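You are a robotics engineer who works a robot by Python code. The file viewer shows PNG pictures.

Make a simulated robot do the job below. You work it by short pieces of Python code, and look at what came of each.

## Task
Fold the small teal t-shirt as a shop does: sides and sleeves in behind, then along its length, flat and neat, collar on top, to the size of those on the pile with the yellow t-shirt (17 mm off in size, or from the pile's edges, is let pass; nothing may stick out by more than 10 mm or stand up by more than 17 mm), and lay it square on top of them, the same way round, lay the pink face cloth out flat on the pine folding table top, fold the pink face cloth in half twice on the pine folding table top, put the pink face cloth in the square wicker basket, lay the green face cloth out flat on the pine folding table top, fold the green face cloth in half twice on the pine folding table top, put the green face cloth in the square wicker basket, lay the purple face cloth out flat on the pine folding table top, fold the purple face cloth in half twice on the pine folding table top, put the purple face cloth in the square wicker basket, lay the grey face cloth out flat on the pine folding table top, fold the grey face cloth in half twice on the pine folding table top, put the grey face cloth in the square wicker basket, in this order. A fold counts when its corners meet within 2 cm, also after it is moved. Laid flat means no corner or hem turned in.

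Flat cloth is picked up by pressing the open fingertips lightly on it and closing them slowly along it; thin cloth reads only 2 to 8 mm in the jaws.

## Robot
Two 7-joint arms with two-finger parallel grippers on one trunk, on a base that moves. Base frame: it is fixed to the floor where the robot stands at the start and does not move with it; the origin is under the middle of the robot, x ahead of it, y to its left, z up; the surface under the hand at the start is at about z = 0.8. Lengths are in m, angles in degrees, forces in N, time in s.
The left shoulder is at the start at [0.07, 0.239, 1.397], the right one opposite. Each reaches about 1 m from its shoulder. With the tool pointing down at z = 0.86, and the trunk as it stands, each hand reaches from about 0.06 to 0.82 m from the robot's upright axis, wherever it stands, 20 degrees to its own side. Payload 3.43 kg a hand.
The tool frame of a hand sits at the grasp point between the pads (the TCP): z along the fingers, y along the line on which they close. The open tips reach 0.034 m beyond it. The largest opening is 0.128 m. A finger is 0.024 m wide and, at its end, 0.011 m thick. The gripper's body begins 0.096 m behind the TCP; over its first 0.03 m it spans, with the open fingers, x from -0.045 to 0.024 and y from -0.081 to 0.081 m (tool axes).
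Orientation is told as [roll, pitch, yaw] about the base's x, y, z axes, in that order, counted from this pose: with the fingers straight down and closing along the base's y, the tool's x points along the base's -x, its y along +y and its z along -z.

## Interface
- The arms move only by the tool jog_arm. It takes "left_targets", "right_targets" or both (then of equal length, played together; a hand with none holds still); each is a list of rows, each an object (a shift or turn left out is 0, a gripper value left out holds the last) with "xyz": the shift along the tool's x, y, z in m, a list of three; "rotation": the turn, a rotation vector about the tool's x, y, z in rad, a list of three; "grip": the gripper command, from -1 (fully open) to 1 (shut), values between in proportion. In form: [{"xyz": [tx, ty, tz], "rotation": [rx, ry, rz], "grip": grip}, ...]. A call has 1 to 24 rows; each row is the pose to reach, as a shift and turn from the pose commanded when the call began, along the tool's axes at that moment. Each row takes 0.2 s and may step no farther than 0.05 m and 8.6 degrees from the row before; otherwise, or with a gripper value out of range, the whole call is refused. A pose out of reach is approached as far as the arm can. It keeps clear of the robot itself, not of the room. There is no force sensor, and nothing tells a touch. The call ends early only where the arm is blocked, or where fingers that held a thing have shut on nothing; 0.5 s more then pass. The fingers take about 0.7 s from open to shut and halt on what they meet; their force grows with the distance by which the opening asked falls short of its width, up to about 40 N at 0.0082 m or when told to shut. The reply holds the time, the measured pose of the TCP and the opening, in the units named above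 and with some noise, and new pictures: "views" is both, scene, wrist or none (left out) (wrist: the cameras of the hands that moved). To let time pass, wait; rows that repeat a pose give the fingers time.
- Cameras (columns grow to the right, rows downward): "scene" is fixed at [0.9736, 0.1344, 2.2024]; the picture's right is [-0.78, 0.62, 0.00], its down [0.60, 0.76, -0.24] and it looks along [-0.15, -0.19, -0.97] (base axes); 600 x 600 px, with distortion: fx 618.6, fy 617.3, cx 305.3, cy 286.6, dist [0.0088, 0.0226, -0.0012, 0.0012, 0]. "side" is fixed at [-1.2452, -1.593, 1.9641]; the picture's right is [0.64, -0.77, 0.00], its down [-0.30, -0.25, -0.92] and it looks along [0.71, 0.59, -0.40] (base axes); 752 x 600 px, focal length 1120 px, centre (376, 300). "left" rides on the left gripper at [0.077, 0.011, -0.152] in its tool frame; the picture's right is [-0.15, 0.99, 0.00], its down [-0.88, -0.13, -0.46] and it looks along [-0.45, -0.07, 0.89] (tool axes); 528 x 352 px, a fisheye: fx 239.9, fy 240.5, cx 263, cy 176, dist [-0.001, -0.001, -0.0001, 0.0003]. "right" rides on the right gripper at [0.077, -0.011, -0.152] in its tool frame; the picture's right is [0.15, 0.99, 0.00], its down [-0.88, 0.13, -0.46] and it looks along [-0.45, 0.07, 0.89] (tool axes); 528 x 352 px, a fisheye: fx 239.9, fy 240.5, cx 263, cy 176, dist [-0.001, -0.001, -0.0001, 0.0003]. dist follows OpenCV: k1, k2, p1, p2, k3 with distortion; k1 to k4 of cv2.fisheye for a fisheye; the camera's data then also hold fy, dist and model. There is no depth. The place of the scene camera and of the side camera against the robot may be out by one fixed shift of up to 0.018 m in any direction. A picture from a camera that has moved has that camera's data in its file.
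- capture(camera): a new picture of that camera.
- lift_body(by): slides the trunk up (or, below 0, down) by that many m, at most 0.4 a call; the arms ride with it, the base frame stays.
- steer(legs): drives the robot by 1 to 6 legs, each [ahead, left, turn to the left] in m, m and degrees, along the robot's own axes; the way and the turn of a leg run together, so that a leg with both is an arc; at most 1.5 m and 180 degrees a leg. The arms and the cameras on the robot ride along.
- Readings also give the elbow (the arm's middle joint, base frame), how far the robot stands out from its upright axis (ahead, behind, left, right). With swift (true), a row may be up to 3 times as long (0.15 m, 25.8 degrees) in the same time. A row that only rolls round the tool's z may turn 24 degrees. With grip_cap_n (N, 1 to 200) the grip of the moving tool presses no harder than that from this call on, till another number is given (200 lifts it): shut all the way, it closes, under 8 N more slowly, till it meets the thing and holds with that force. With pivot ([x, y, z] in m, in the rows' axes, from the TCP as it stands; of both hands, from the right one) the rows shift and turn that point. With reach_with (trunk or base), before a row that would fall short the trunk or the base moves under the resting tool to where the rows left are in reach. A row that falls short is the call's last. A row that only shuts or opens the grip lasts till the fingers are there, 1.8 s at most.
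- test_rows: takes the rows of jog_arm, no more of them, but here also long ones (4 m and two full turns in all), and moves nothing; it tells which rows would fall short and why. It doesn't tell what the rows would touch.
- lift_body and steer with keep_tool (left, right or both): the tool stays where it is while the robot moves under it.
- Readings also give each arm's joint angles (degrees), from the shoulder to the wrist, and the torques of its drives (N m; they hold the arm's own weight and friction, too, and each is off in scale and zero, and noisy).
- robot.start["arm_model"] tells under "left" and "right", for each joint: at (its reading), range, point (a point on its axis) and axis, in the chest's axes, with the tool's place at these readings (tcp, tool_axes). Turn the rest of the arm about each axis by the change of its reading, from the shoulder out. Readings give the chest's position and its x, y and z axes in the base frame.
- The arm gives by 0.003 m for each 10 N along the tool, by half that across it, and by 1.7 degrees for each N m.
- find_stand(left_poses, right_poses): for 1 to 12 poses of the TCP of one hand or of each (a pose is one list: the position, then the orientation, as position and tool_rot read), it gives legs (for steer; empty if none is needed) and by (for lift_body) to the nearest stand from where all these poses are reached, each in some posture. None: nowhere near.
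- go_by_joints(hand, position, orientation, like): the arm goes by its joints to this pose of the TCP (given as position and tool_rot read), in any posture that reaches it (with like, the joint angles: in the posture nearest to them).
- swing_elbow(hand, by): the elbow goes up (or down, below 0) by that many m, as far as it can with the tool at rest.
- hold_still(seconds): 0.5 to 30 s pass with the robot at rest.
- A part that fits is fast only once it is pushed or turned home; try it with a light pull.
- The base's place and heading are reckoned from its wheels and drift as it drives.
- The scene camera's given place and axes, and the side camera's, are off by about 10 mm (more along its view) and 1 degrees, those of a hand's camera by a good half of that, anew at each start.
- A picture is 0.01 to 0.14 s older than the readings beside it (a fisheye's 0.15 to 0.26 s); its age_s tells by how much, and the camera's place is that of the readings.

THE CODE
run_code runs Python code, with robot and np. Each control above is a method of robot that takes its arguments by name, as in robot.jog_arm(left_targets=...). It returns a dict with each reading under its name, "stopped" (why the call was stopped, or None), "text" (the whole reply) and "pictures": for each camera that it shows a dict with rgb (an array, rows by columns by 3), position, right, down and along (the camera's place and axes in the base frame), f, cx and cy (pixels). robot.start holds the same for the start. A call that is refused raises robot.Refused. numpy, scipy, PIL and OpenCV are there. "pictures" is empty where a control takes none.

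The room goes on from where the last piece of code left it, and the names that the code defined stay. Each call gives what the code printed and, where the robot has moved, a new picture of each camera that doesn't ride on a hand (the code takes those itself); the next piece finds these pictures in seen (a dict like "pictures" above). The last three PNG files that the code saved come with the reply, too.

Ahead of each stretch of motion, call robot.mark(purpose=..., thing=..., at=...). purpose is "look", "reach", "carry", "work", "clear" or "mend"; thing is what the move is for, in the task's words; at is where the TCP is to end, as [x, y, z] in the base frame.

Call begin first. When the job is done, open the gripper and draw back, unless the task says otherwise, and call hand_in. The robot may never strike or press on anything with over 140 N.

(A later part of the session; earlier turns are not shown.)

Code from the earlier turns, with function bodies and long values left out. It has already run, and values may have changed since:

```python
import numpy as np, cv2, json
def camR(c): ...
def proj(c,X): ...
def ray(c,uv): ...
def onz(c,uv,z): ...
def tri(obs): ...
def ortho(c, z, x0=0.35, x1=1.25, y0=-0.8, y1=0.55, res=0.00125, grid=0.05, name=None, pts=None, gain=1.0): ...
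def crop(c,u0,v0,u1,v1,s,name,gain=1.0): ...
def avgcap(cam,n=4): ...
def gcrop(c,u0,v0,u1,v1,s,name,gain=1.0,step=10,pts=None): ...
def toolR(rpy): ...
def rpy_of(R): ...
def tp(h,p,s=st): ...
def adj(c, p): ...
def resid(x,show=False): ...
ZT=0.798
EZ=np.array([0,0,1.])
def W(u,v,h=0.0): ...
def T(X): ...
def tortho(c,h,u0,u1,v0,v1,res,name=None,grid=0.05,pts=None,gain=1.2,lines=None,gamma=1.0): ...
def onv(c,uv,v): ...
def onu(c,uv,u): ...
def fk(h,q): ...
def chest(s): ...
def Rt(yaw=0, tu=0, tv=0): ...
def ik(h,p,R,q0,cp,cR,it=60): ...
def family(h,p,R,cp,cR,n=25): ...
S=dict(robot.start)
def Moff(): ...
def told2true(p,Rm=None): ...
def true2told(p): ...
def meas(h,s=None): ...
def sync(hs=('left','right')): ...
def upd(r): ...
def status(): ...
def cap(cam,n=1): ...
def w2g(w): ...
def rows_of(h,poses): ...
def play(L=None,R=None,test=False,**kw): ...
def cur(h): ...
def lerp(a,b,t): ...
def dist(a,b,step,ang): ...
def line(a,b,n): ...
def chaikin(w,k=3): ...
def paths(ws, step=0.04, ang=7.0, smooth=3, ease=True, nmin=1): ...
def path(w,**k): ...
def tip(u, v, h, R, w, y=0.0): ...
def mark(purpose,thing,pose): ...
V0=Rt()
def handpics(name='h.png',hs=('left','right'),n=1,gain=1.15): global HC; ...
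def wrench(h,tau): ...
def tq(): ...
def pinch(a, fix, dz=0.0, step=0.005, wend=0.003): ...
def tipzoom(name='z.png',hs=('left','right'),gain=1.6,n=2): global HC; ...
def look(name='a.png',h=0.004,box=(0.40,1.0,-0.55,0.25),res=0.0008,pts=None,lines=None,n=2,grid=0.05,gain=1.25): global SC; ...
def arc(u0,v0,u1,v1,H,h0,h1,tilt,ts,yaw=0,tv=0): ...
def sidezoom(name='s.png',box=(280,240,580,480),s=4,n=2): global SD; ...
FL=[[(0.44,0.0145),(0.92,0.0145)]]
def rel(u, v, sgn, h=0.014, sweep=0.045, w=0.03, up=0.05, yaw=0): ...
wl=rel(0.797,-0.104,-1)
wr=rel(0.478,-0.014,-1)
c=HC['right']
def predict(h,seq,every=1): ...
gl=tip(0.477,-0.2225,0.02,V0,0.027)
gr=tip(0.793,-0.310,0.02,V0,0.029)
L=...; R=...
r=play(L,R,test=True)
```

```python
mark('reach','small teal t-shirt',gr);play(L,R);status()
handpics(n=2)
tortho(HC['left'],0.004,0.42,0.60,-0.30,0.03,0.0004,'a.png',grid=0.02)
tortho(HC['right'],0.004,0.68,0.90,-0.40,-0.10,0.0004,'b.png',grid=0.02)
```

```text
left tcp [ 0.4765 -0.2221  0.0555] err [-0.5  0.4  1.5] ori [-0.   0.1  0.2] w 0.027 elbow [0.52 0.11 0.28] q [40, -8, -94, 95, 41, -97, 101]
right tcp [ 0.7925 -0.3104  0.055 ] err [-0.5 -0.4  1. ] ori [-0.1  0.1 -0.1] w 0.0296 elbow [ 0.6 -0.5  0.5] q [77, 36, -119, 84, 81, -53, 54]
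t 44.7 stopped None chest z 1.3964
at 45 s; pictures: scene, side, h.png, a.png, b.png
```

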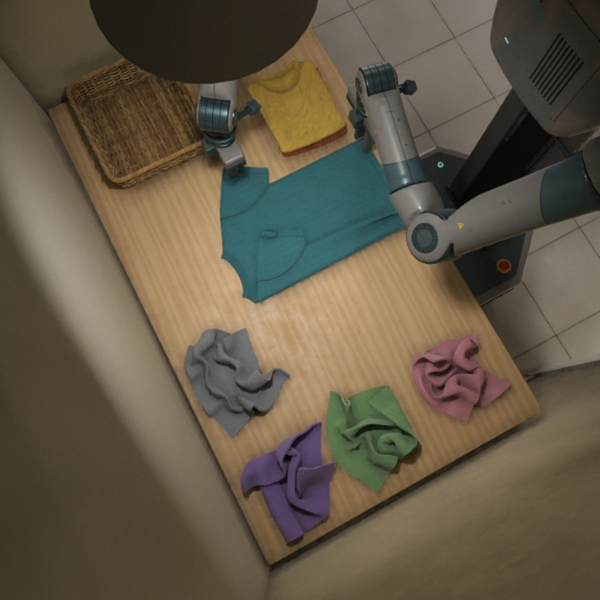

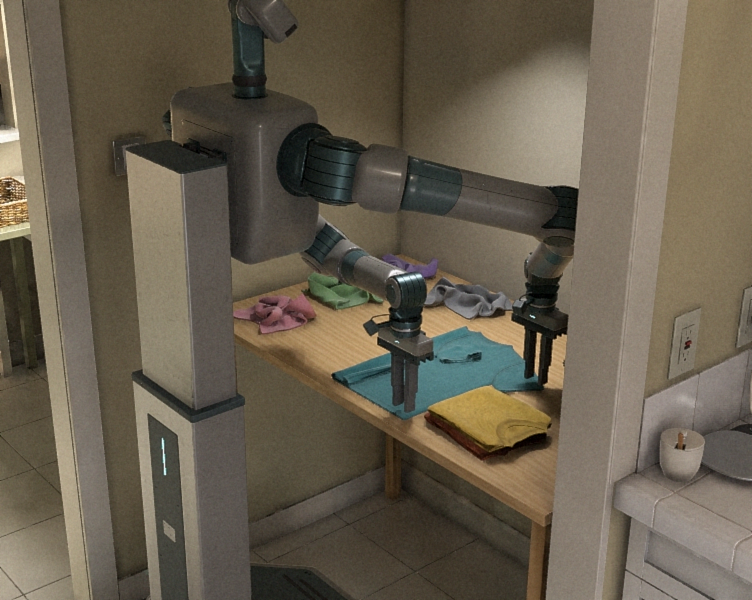

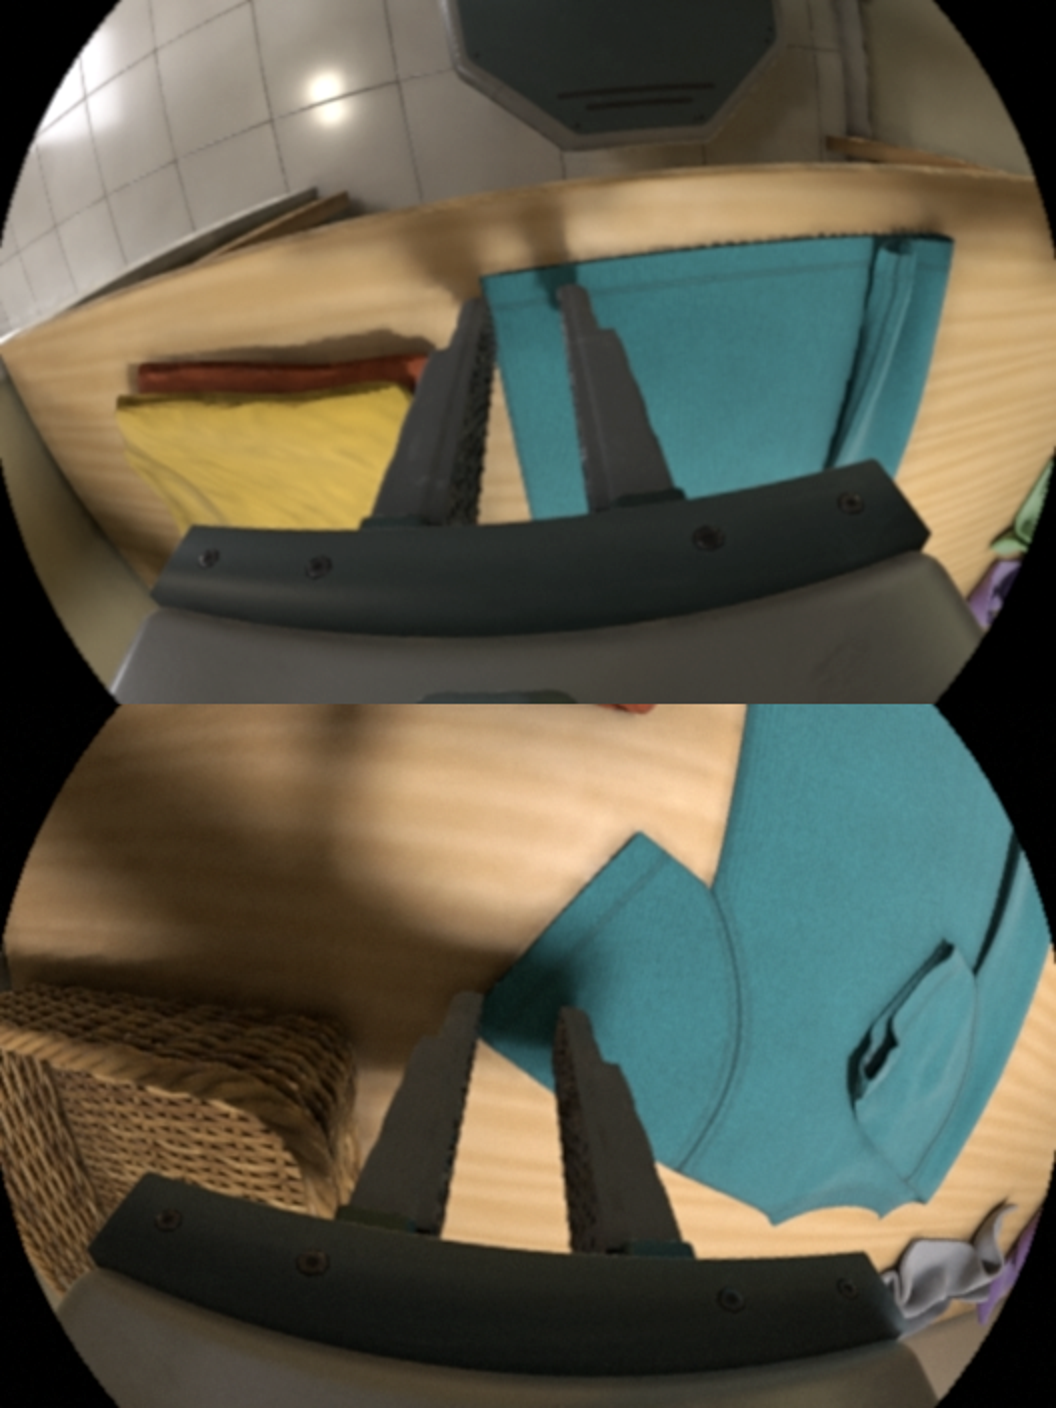

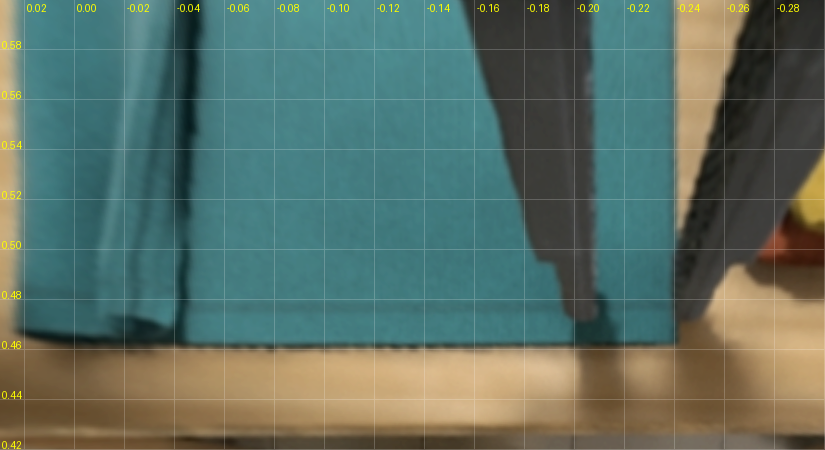

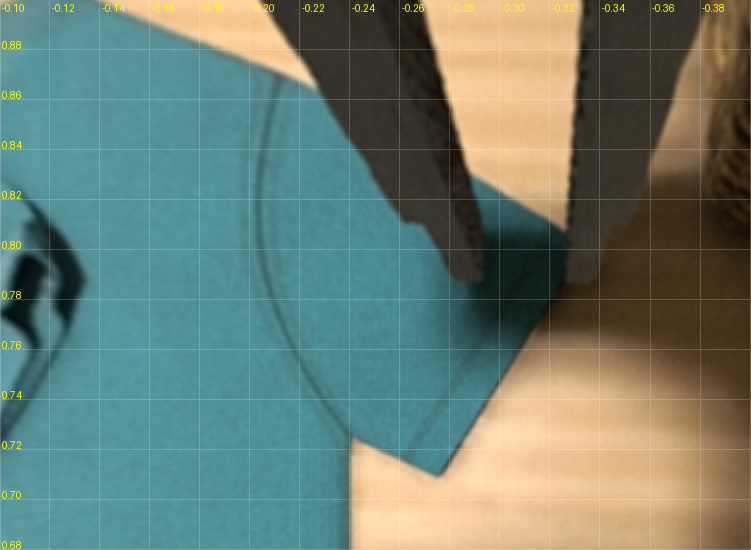

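```python
def pinch(a,fix,dz=0.0,step=0.005,wend=0.004,lead=1):
    p,R,w=a;ws=[];x=w
    while x-step>=0.0122: x-=step;ws.append(x)
    ps=[p+R[:,1]*fix*(w-x)/2+EZ*dz for x in ws]+[p+R[:,1]*fix*(w-wend)/2+EZ*dz]
    gs=[w]*lead+ws+[0.0,0.0];ps+=[ps[-1]]*(len(gs)-len(ps))
    return [(q,R,g) for q,g in zip(ps,gs)]
def front(*seqs):
    n=max(len(s) for s in seqs);return [[s[0]]*(n-len(s))+s for s in seqs]
dl=tip(0.477,-0.2235,0.001,V0,0.027);dr=tip(0.794,-0.310,0.001,V0,0.029)
L,R=front(pinch(dl,+1),pinch(dr,+1))
L=[lerp(cur('left'),dl,0.7),dl,dl]+L;R=[lerp(cur('right'),dr,0.7),dr,dr]+R
mark('reach','small teal t-shirt',R[-1]);play(L,R);status()
tipzoom()
tortho(HC['left'],0.004,0.42,0.60,-0.30,0.03,0.0004,'a.png',grid=0.02)
tortho(HC['right'],0.004,0.68,0.92,-0.36,-0.0,0.0004,'b.png',grid=0.02)
```

```text
left tcp [ 0.4762 -0.212   0.0381] err [-0.8 -0.   3.1] ori [-0.1  0.1  0.3] w 0.002 elbow [0.51 0.13 0.27] q [39, -6, -95, 94, 40, -95, 100]
right tcp [ 0.7937 -0.2982  0.0383] err [-0.3 -0.7  3.3] ori [-0.2 -0.  -0.2] w 0.0035 elbow [ 0.61 -0.49  0.49] q [75, 34, -118, 81, 81, -52, 54]
t 51.7 stopped None chest z 1.3965
at 52 s; pictures: scene, side, z.png, a.png, b.png
```

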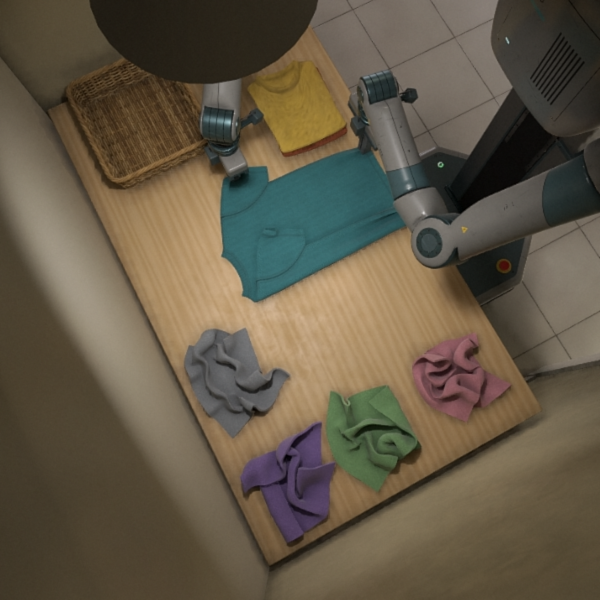

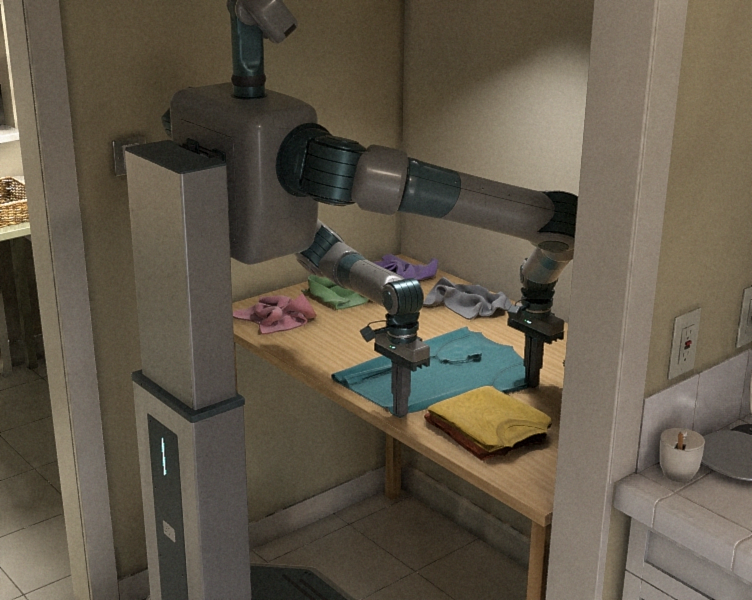

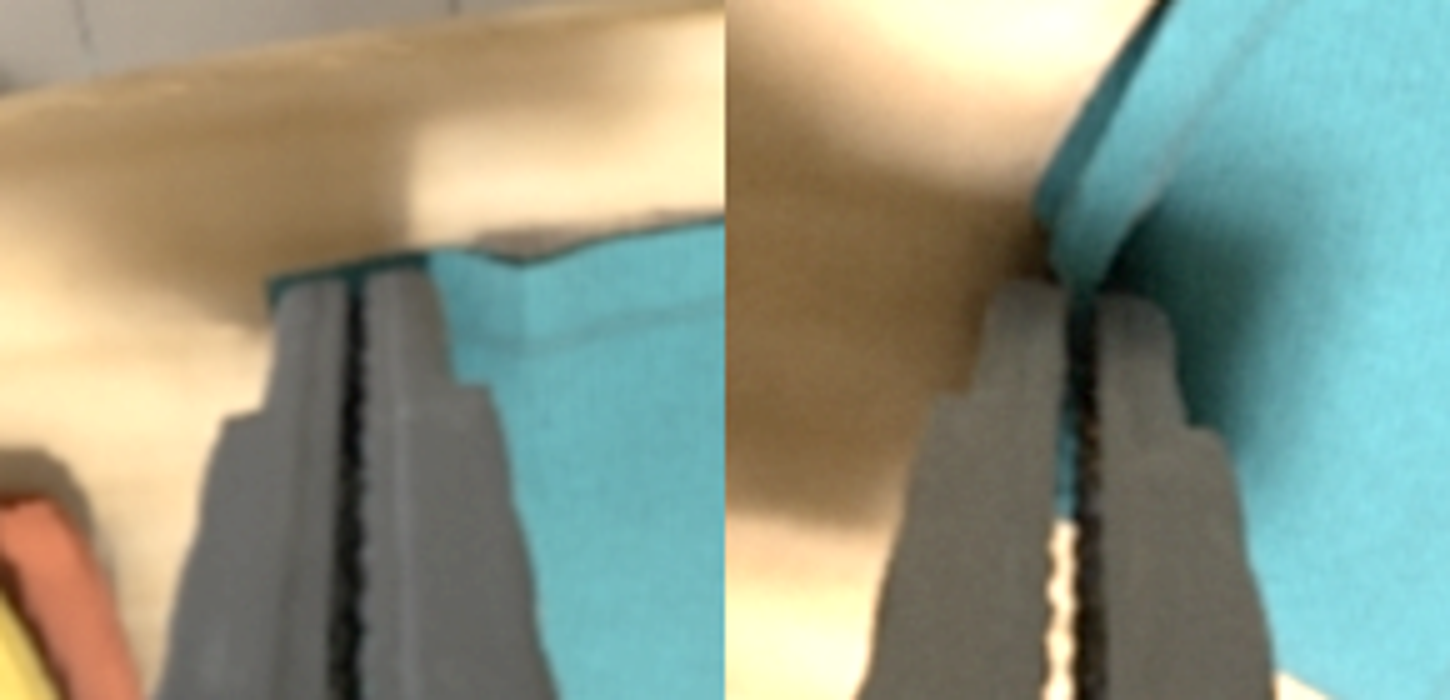

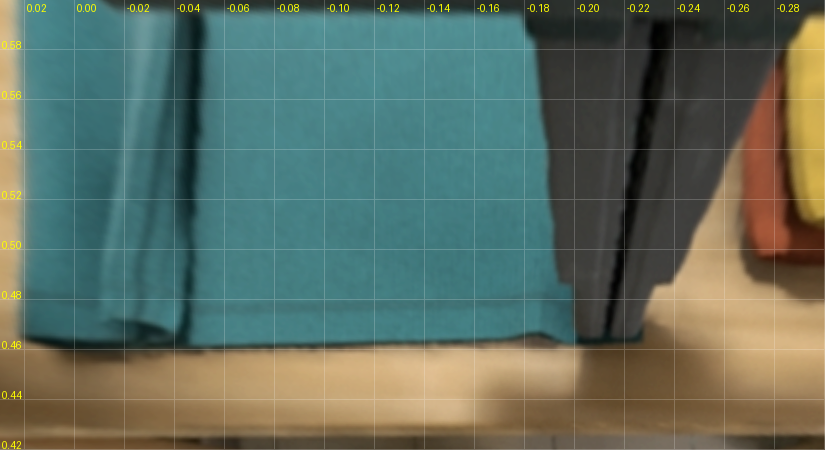

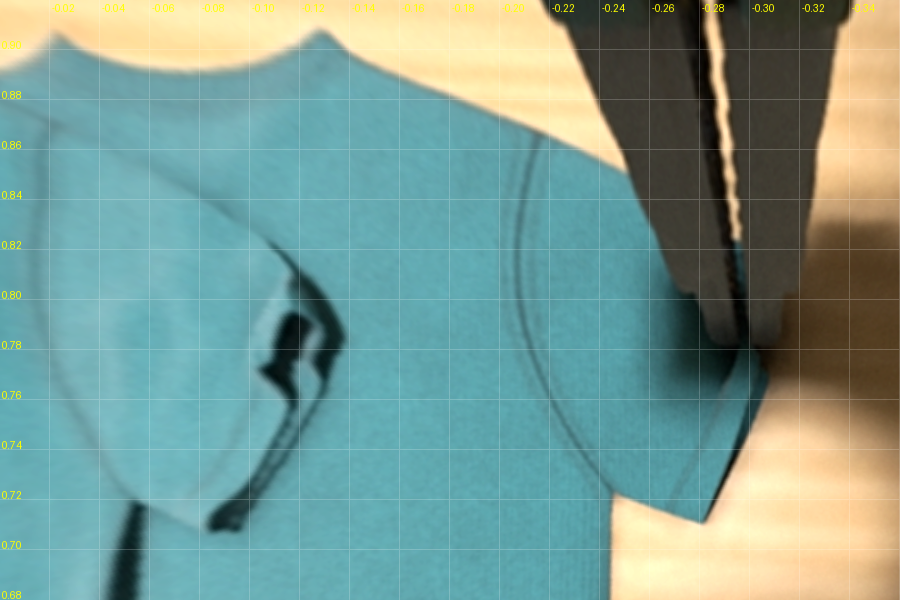

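```python
def gfold(a,b,H,Ra,Rb,n,w=0.0,rnd=0.12):
    # tip path a->b (u,v,h) over a rounded triangle of height H
    a=np.array(a,float);b=np.array(b,float);out=[]
    for i in range(1,n+1):
        t=i/n;x=2*t-1
        f=(np.sqrt(1+rnd**2)-np.sqrt(x*x+rnd**2))/(np.sqrt(1+rnd**2)-rnd)
        p=a+(b-a)*t;R=lerp((a,Ra,0),(a,Rb,0),t)[1]
        out.append(tip(p[0],p[1],p[2]+H*f,R,w))
    return out
FR=gfold((0.794,-0.2975,0.006),(0.794,-0.050,0.020),0.095,V0,Rt(0,-30,-5),16)
FLs=gfold((0.477,-0.212,0.006),(0.477,-0.131,0.013),0.028,V0,Rt(0,-25),16)
r=play(FLs,FR,test=True)
if 'every row' in r['text']:
    mark('work','small teal t-shirt',FR[-1]);play(FLs[:8],FR[:8]);status()
    handpics();sidezoom()
```

```text
test 16 rows: every row is in reach
left tcp [ 0.4769 -0.1636  0.0717] err [-0.1  0.6  1. ] ori [ -0.3 -12.3   0.2] w 0.002 elbow [0.52 0.22 0.27] q [39, 6, -92, 112, 37, -88, 101]
right tcp [ 0.7919 -0.1641  0.1411] err [-0.8  0.9  0.3] ori [ -0.4 -14.9  -2.4] w 0.0035 elbow [ 0.67 -0.37  0.55] q [86, 16, -120, 88, 79, -72, 78]
t 54.7 stopped None chest z 1.3974
at 55 s; pictures: scene, side, h.png, s.png
```

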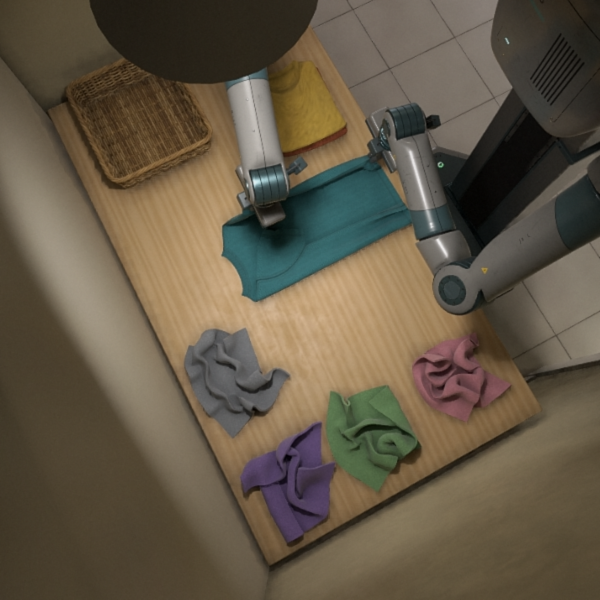

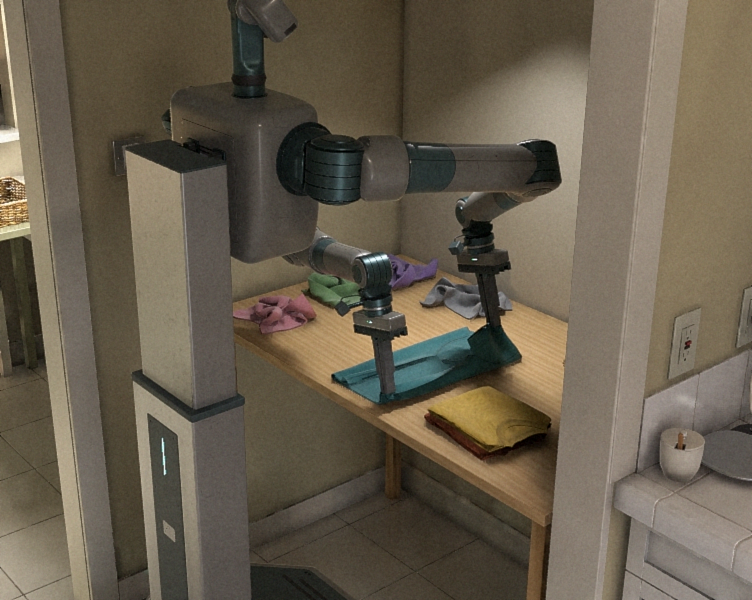

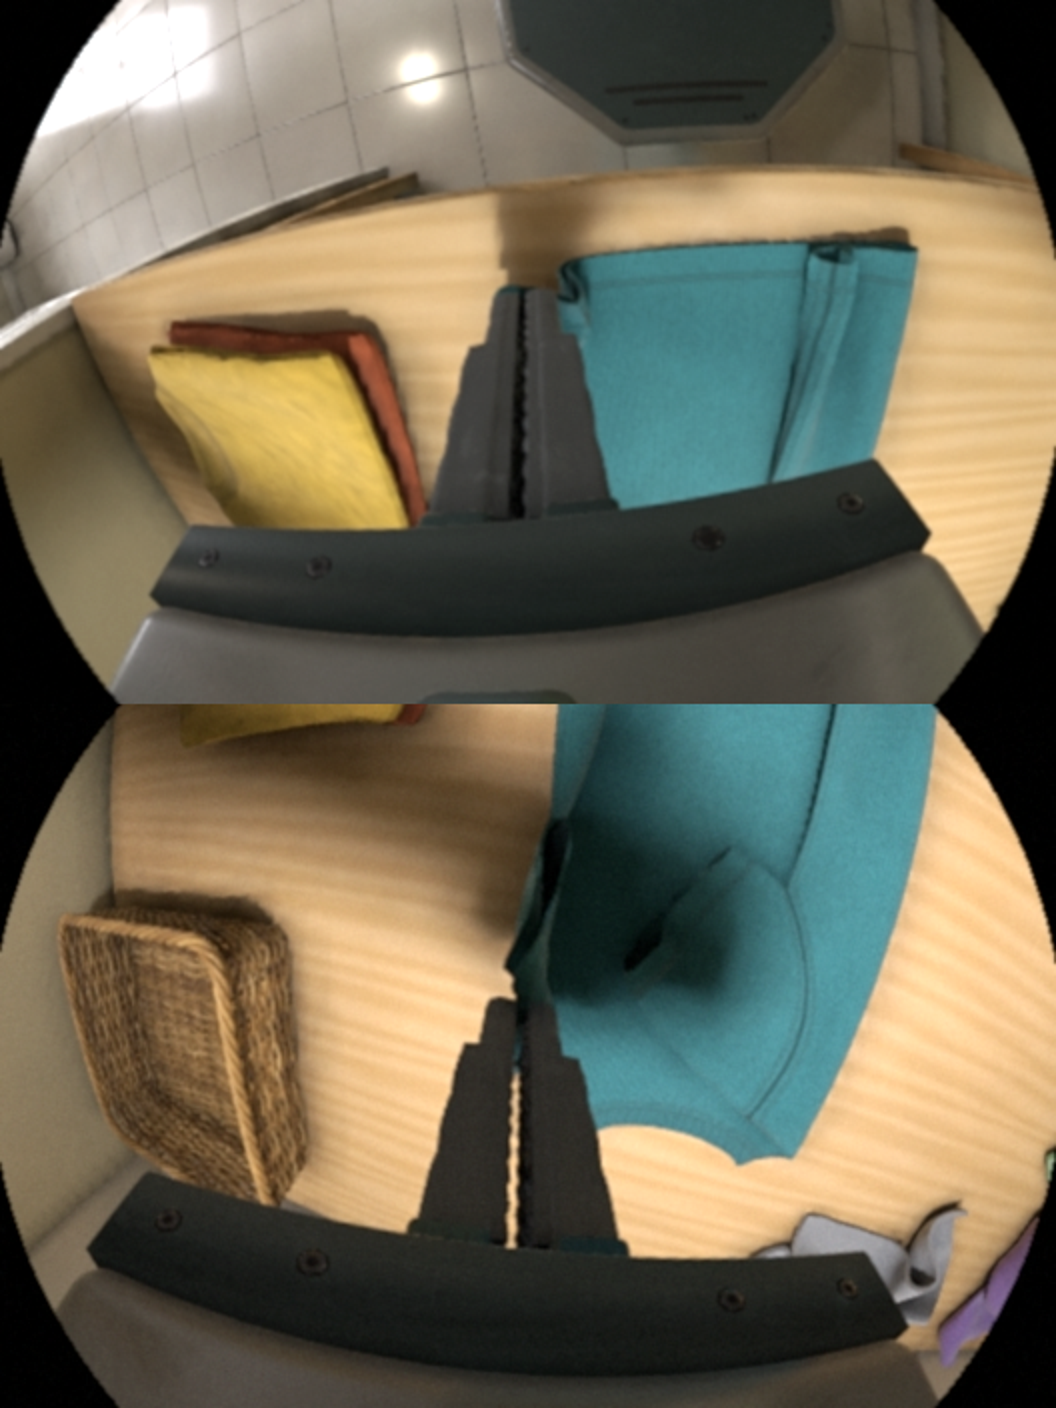

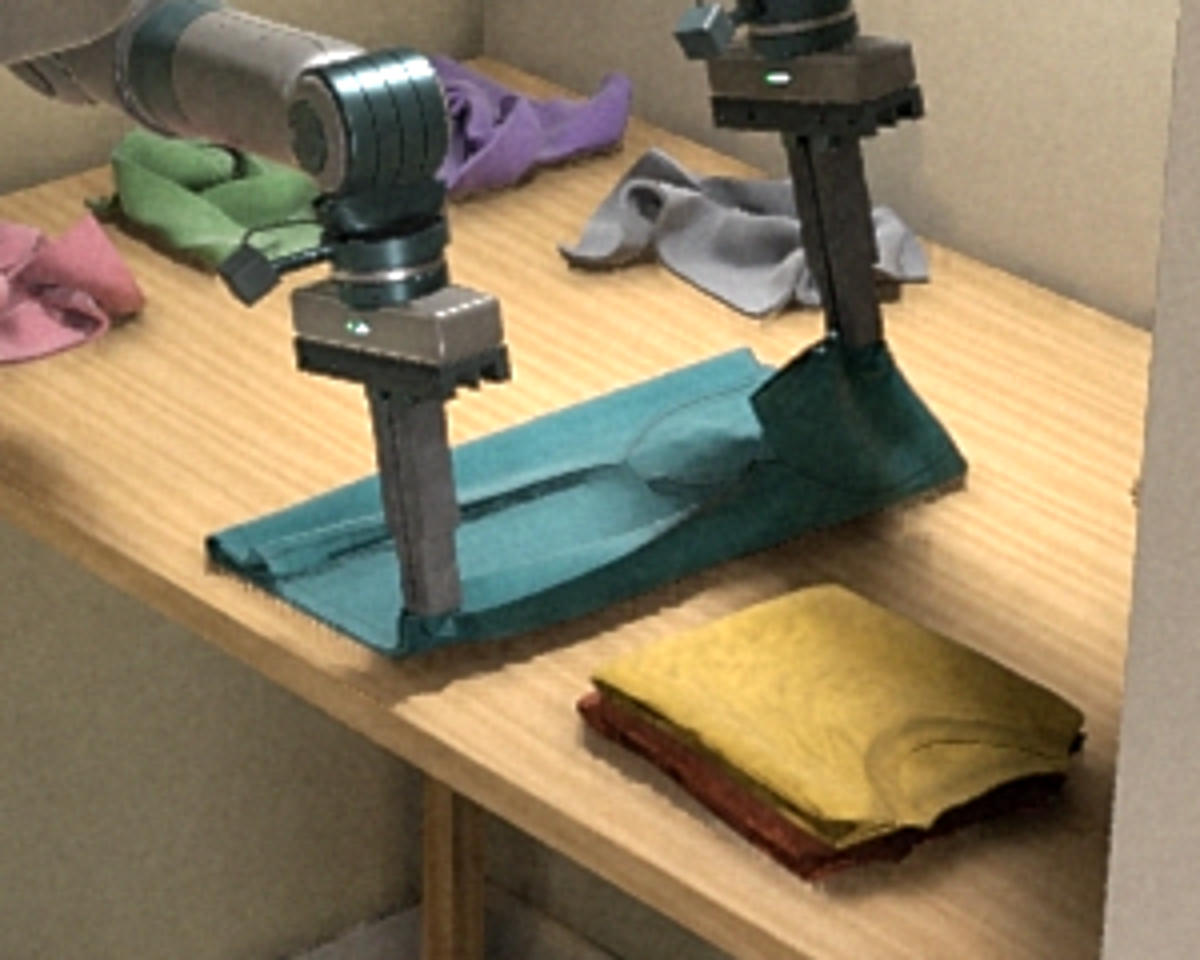

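```python
handpics(n=3);SC=cap('scene',3)
FL2=[[(0.44,0.010),(0.92,0.010)],[(0.44,-0.166),(0.92,-0.166)]]
gcrop(HC['left'],230,100,330,200,9,'b.png',1.6,0)
tortho(SC,0.006,0.44,0.95,-0.25,0.06,0.0005,'a.png',lines=FL2,grid=0.02,gain=1.5)
gcrop(SD,360,375,420,415,14,'c.png',1.8,10)
```

```text
at 55 s; pictures: b.png, a.png, c.png
```

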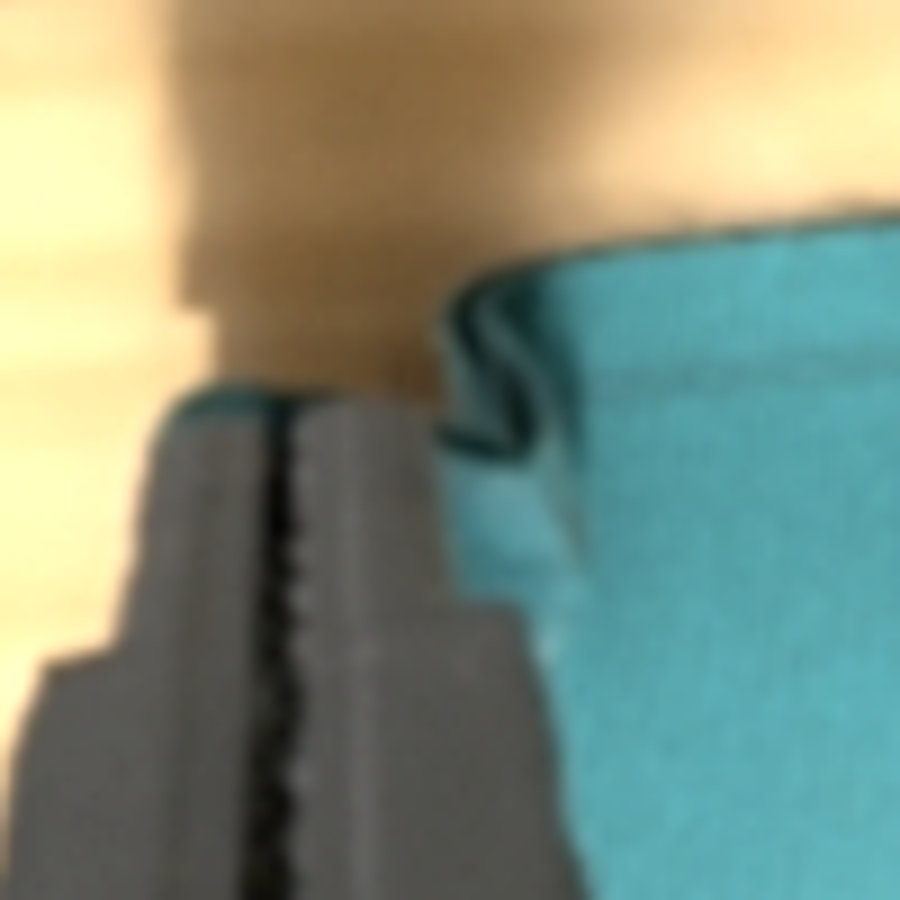

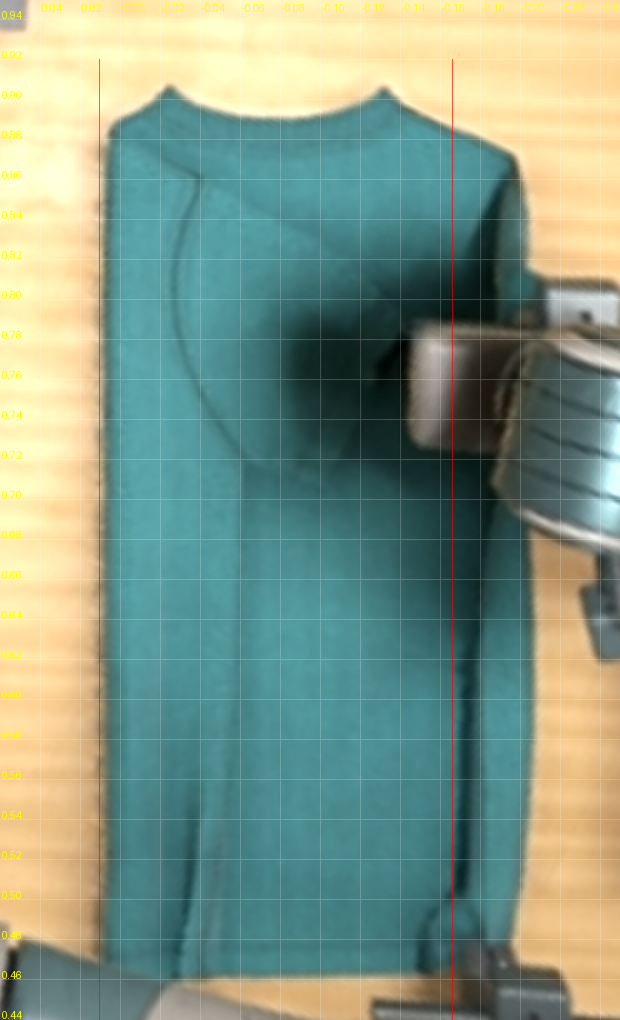

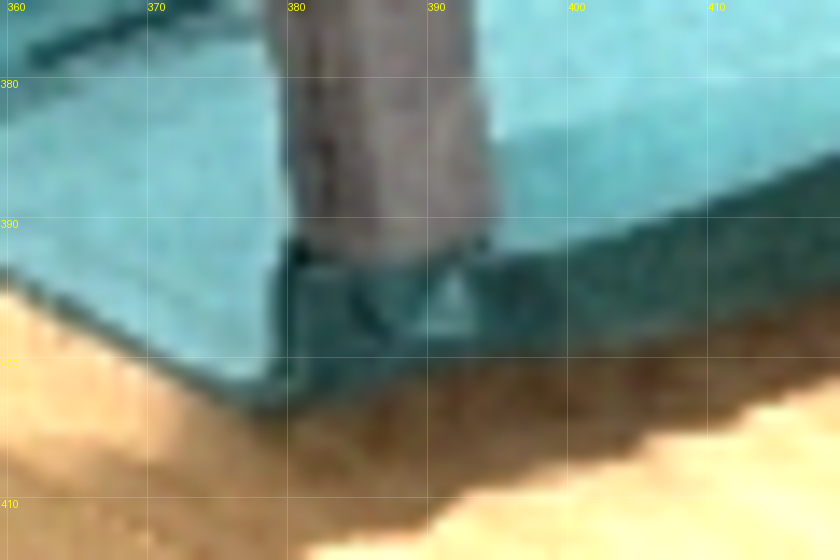

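```python
a1=tip(0.477,-0.178,0.049,Rt(0,-36),0.0);a2=tip(0.477,-0.133,0.016,Rt(0,-42),0.0)
L=line(cur('left'),a1,4)+line(a1,a2,7)
b2=tip(0.793,-0.056,0.021,Rt(0,-32,-5),0.0)
R=line(cur('right'),b2,11)
r=play(L,R,test=True)
if 'every row' in r['text']:
    mark('work','small teal t-shirt',R[-1]);play(L,R);status()
    handpics();sidezoom();SC=cap('scene',3)
    FL2=[[(0.44,0.006),(0.92,0.006)],[(0.44,-0.169),(0.92,-0.169)]]
    tortho(SC,0.008,0.44,0.95,-0.25,0.06,0.0005,'a.png',lines=FL2,grid=0.02,gain=1.5)
```

```text
test 11 rows: every row is in reach
left tcp [ 0.4765 -0.1102  0.0422] err [-0.5  0.   0.9] ori [ -0.1 -41.9  -0.1] w 0.002 elbow [0.45 0.38 0.26] q [30, 29, -90, 116, 32, -46, 88]
right tcp [ 0.7902 -0.0381  0.0502] err [-0.3 -0.1  0.5] ori [  0.2 -31.9  -5.3] w 0.0035 elbow [ 0.63 -0.16  0.44] q [69, -11, -121, 51, 74, -85, 75]
t 58.6 stopped None chest z 1.3969
at 59 s; pictures: scene, side, h.png, s.png, a.png
```

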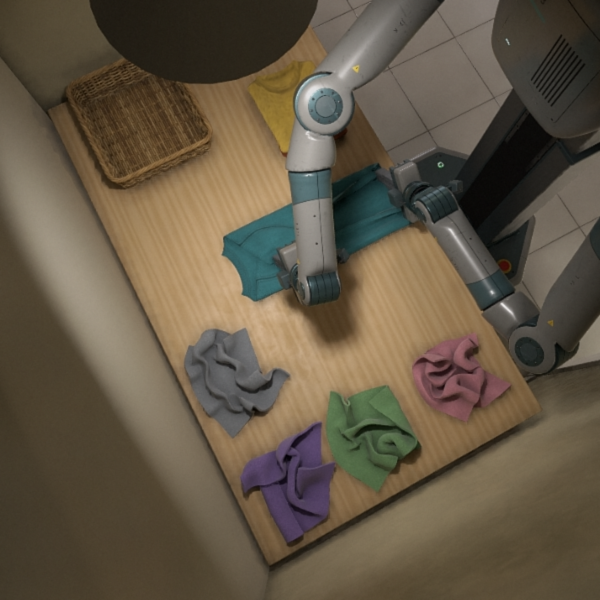

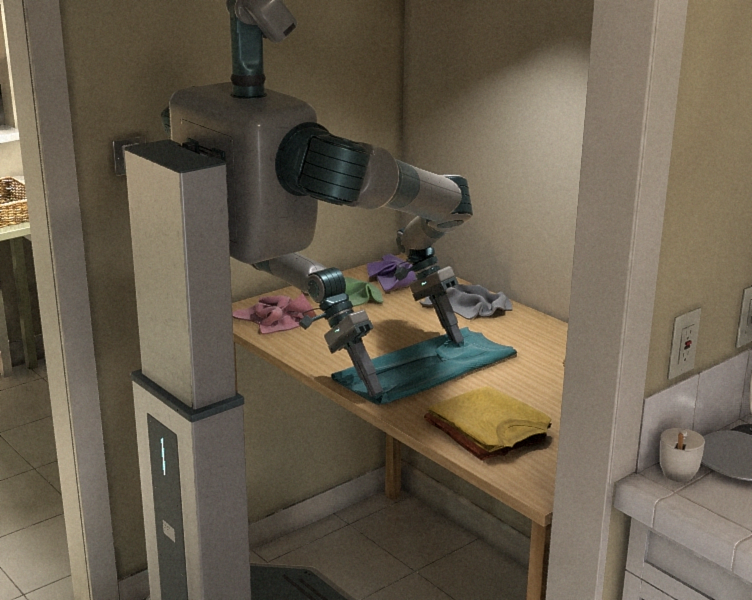

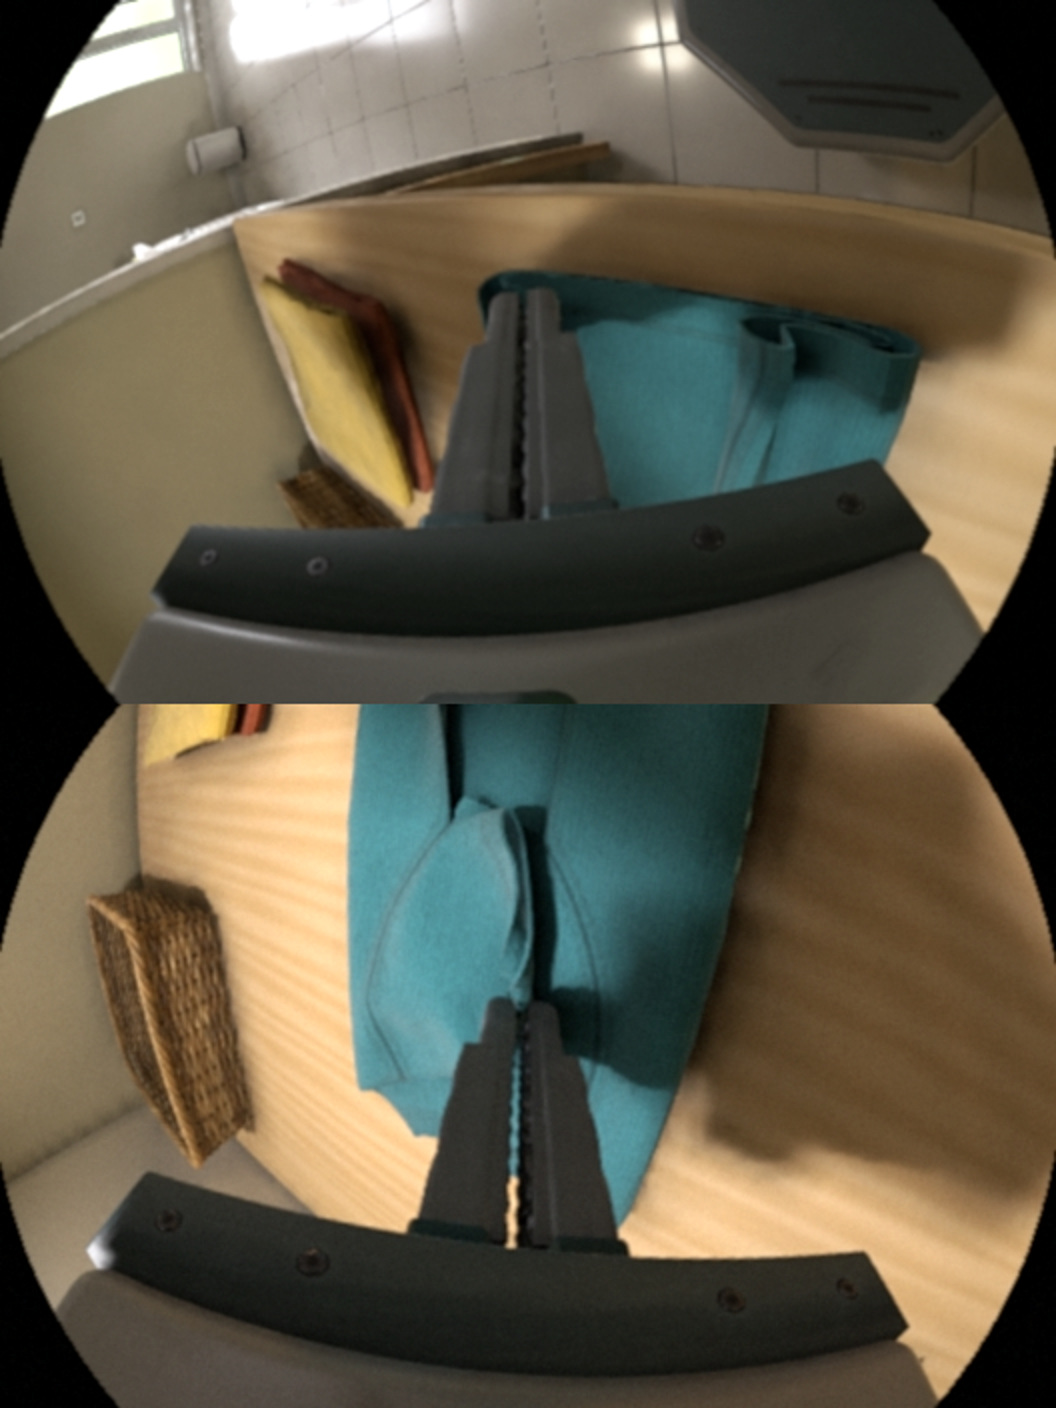

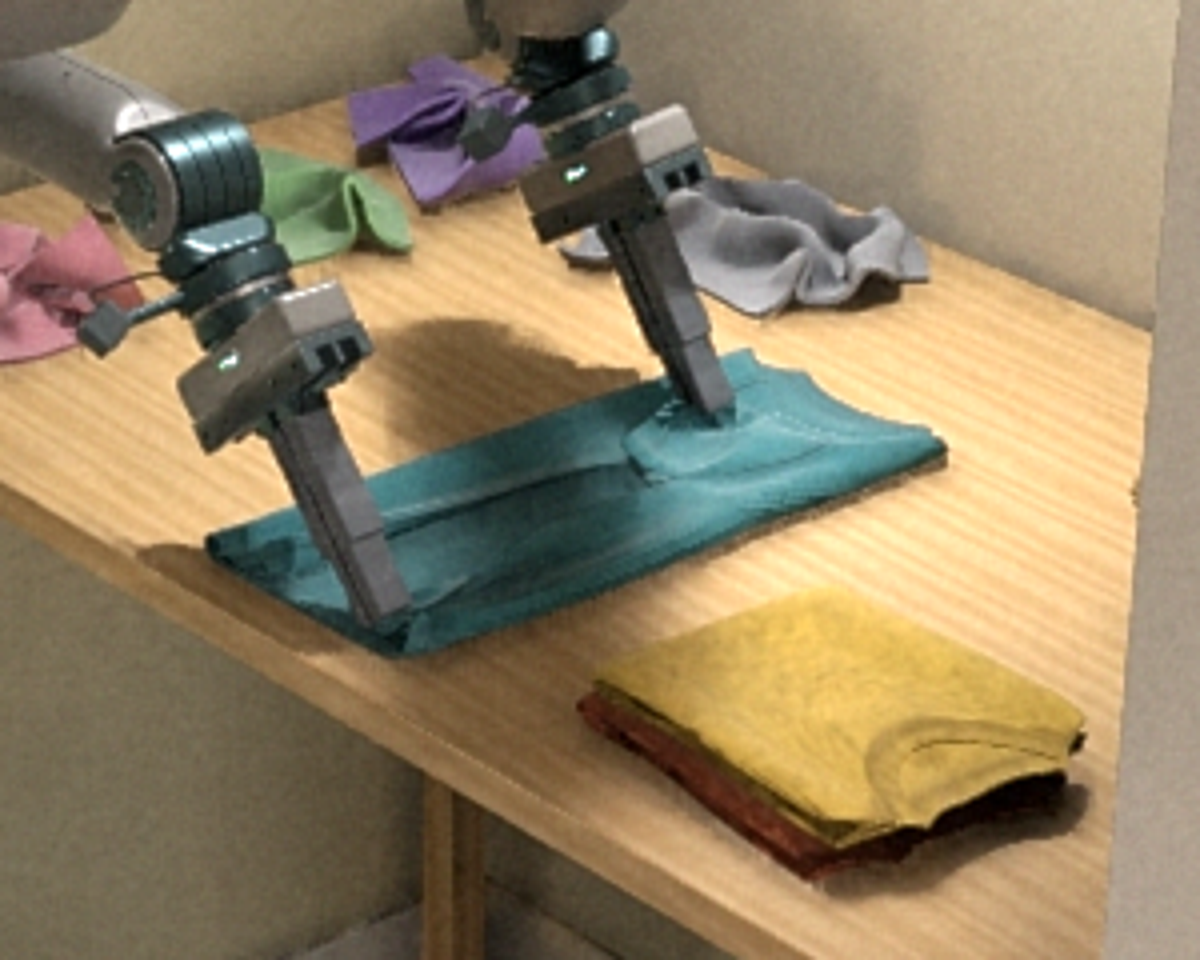

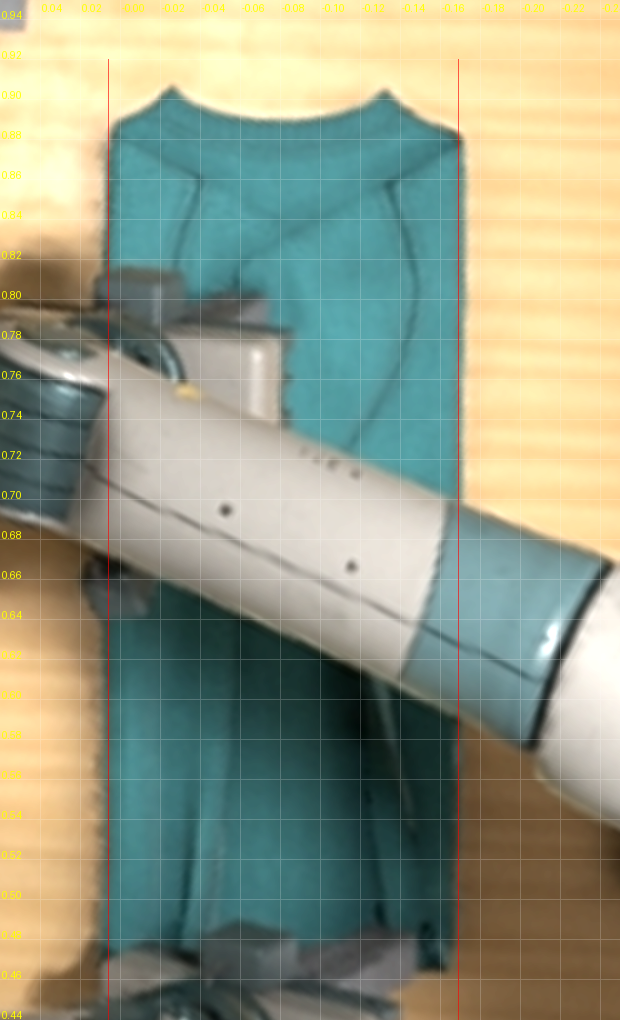

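```python
wl=rel(0.477,-0.136,+1,h=0.0115,w=0.026,sweep=0.04,up=0.06);wr=rel(0.793,-0.057,+1,h=0.017,w=0.026,sweep=0.045,up=0.07)
L=line(cur('left'),wl[0],5)+line(wl[0],wl[1],2)+line(wl[1],wl[2],2)+line(wl[2],wl[3],2)
R=line(cur('right'),wr[0],5)+line(wr[0],wr[1],2)+line(wr[1],wr[2],2)+line(wr[2],wr[3],2)
r=play(L,R,test=True)
if 'every row' in r['text']:
    mark('clear','small teal t-shirt',L[-1]);play(L,R);status()
    handpics(n=2);SC=cap('scene',2)
    tortho(SC,0.008,0.44,0.95,-0.25,0.06,0.0005,'a.png',lines=FL2,grid=0.02,gain=1.5);sidezoom()
```

```text
test 11 rows: every row is in reach
left tcp [ 0.4765 -0.0632  0.0946] err [-0.5 -0.2  0.6] ori [-0.  -0.  -0.1] w 0.0264 elbow [0.53 0.26 0.28] q [42, 12, -92, 121, 42, -103, 104]
right tcp [0.7928 0.0206 0.1045] err [-0.2 -0.4  0.5] ori [-0.2  0.2  0.1] w 0.0264 elbow [ 0.66 -0.27  0.47] q [74, 3, -107, 71, 80, -68, 72]
t 61.4 stopped None chest z 1.3974
at 61 s; pictures: scene, side, h.png, a.png, s.png
```

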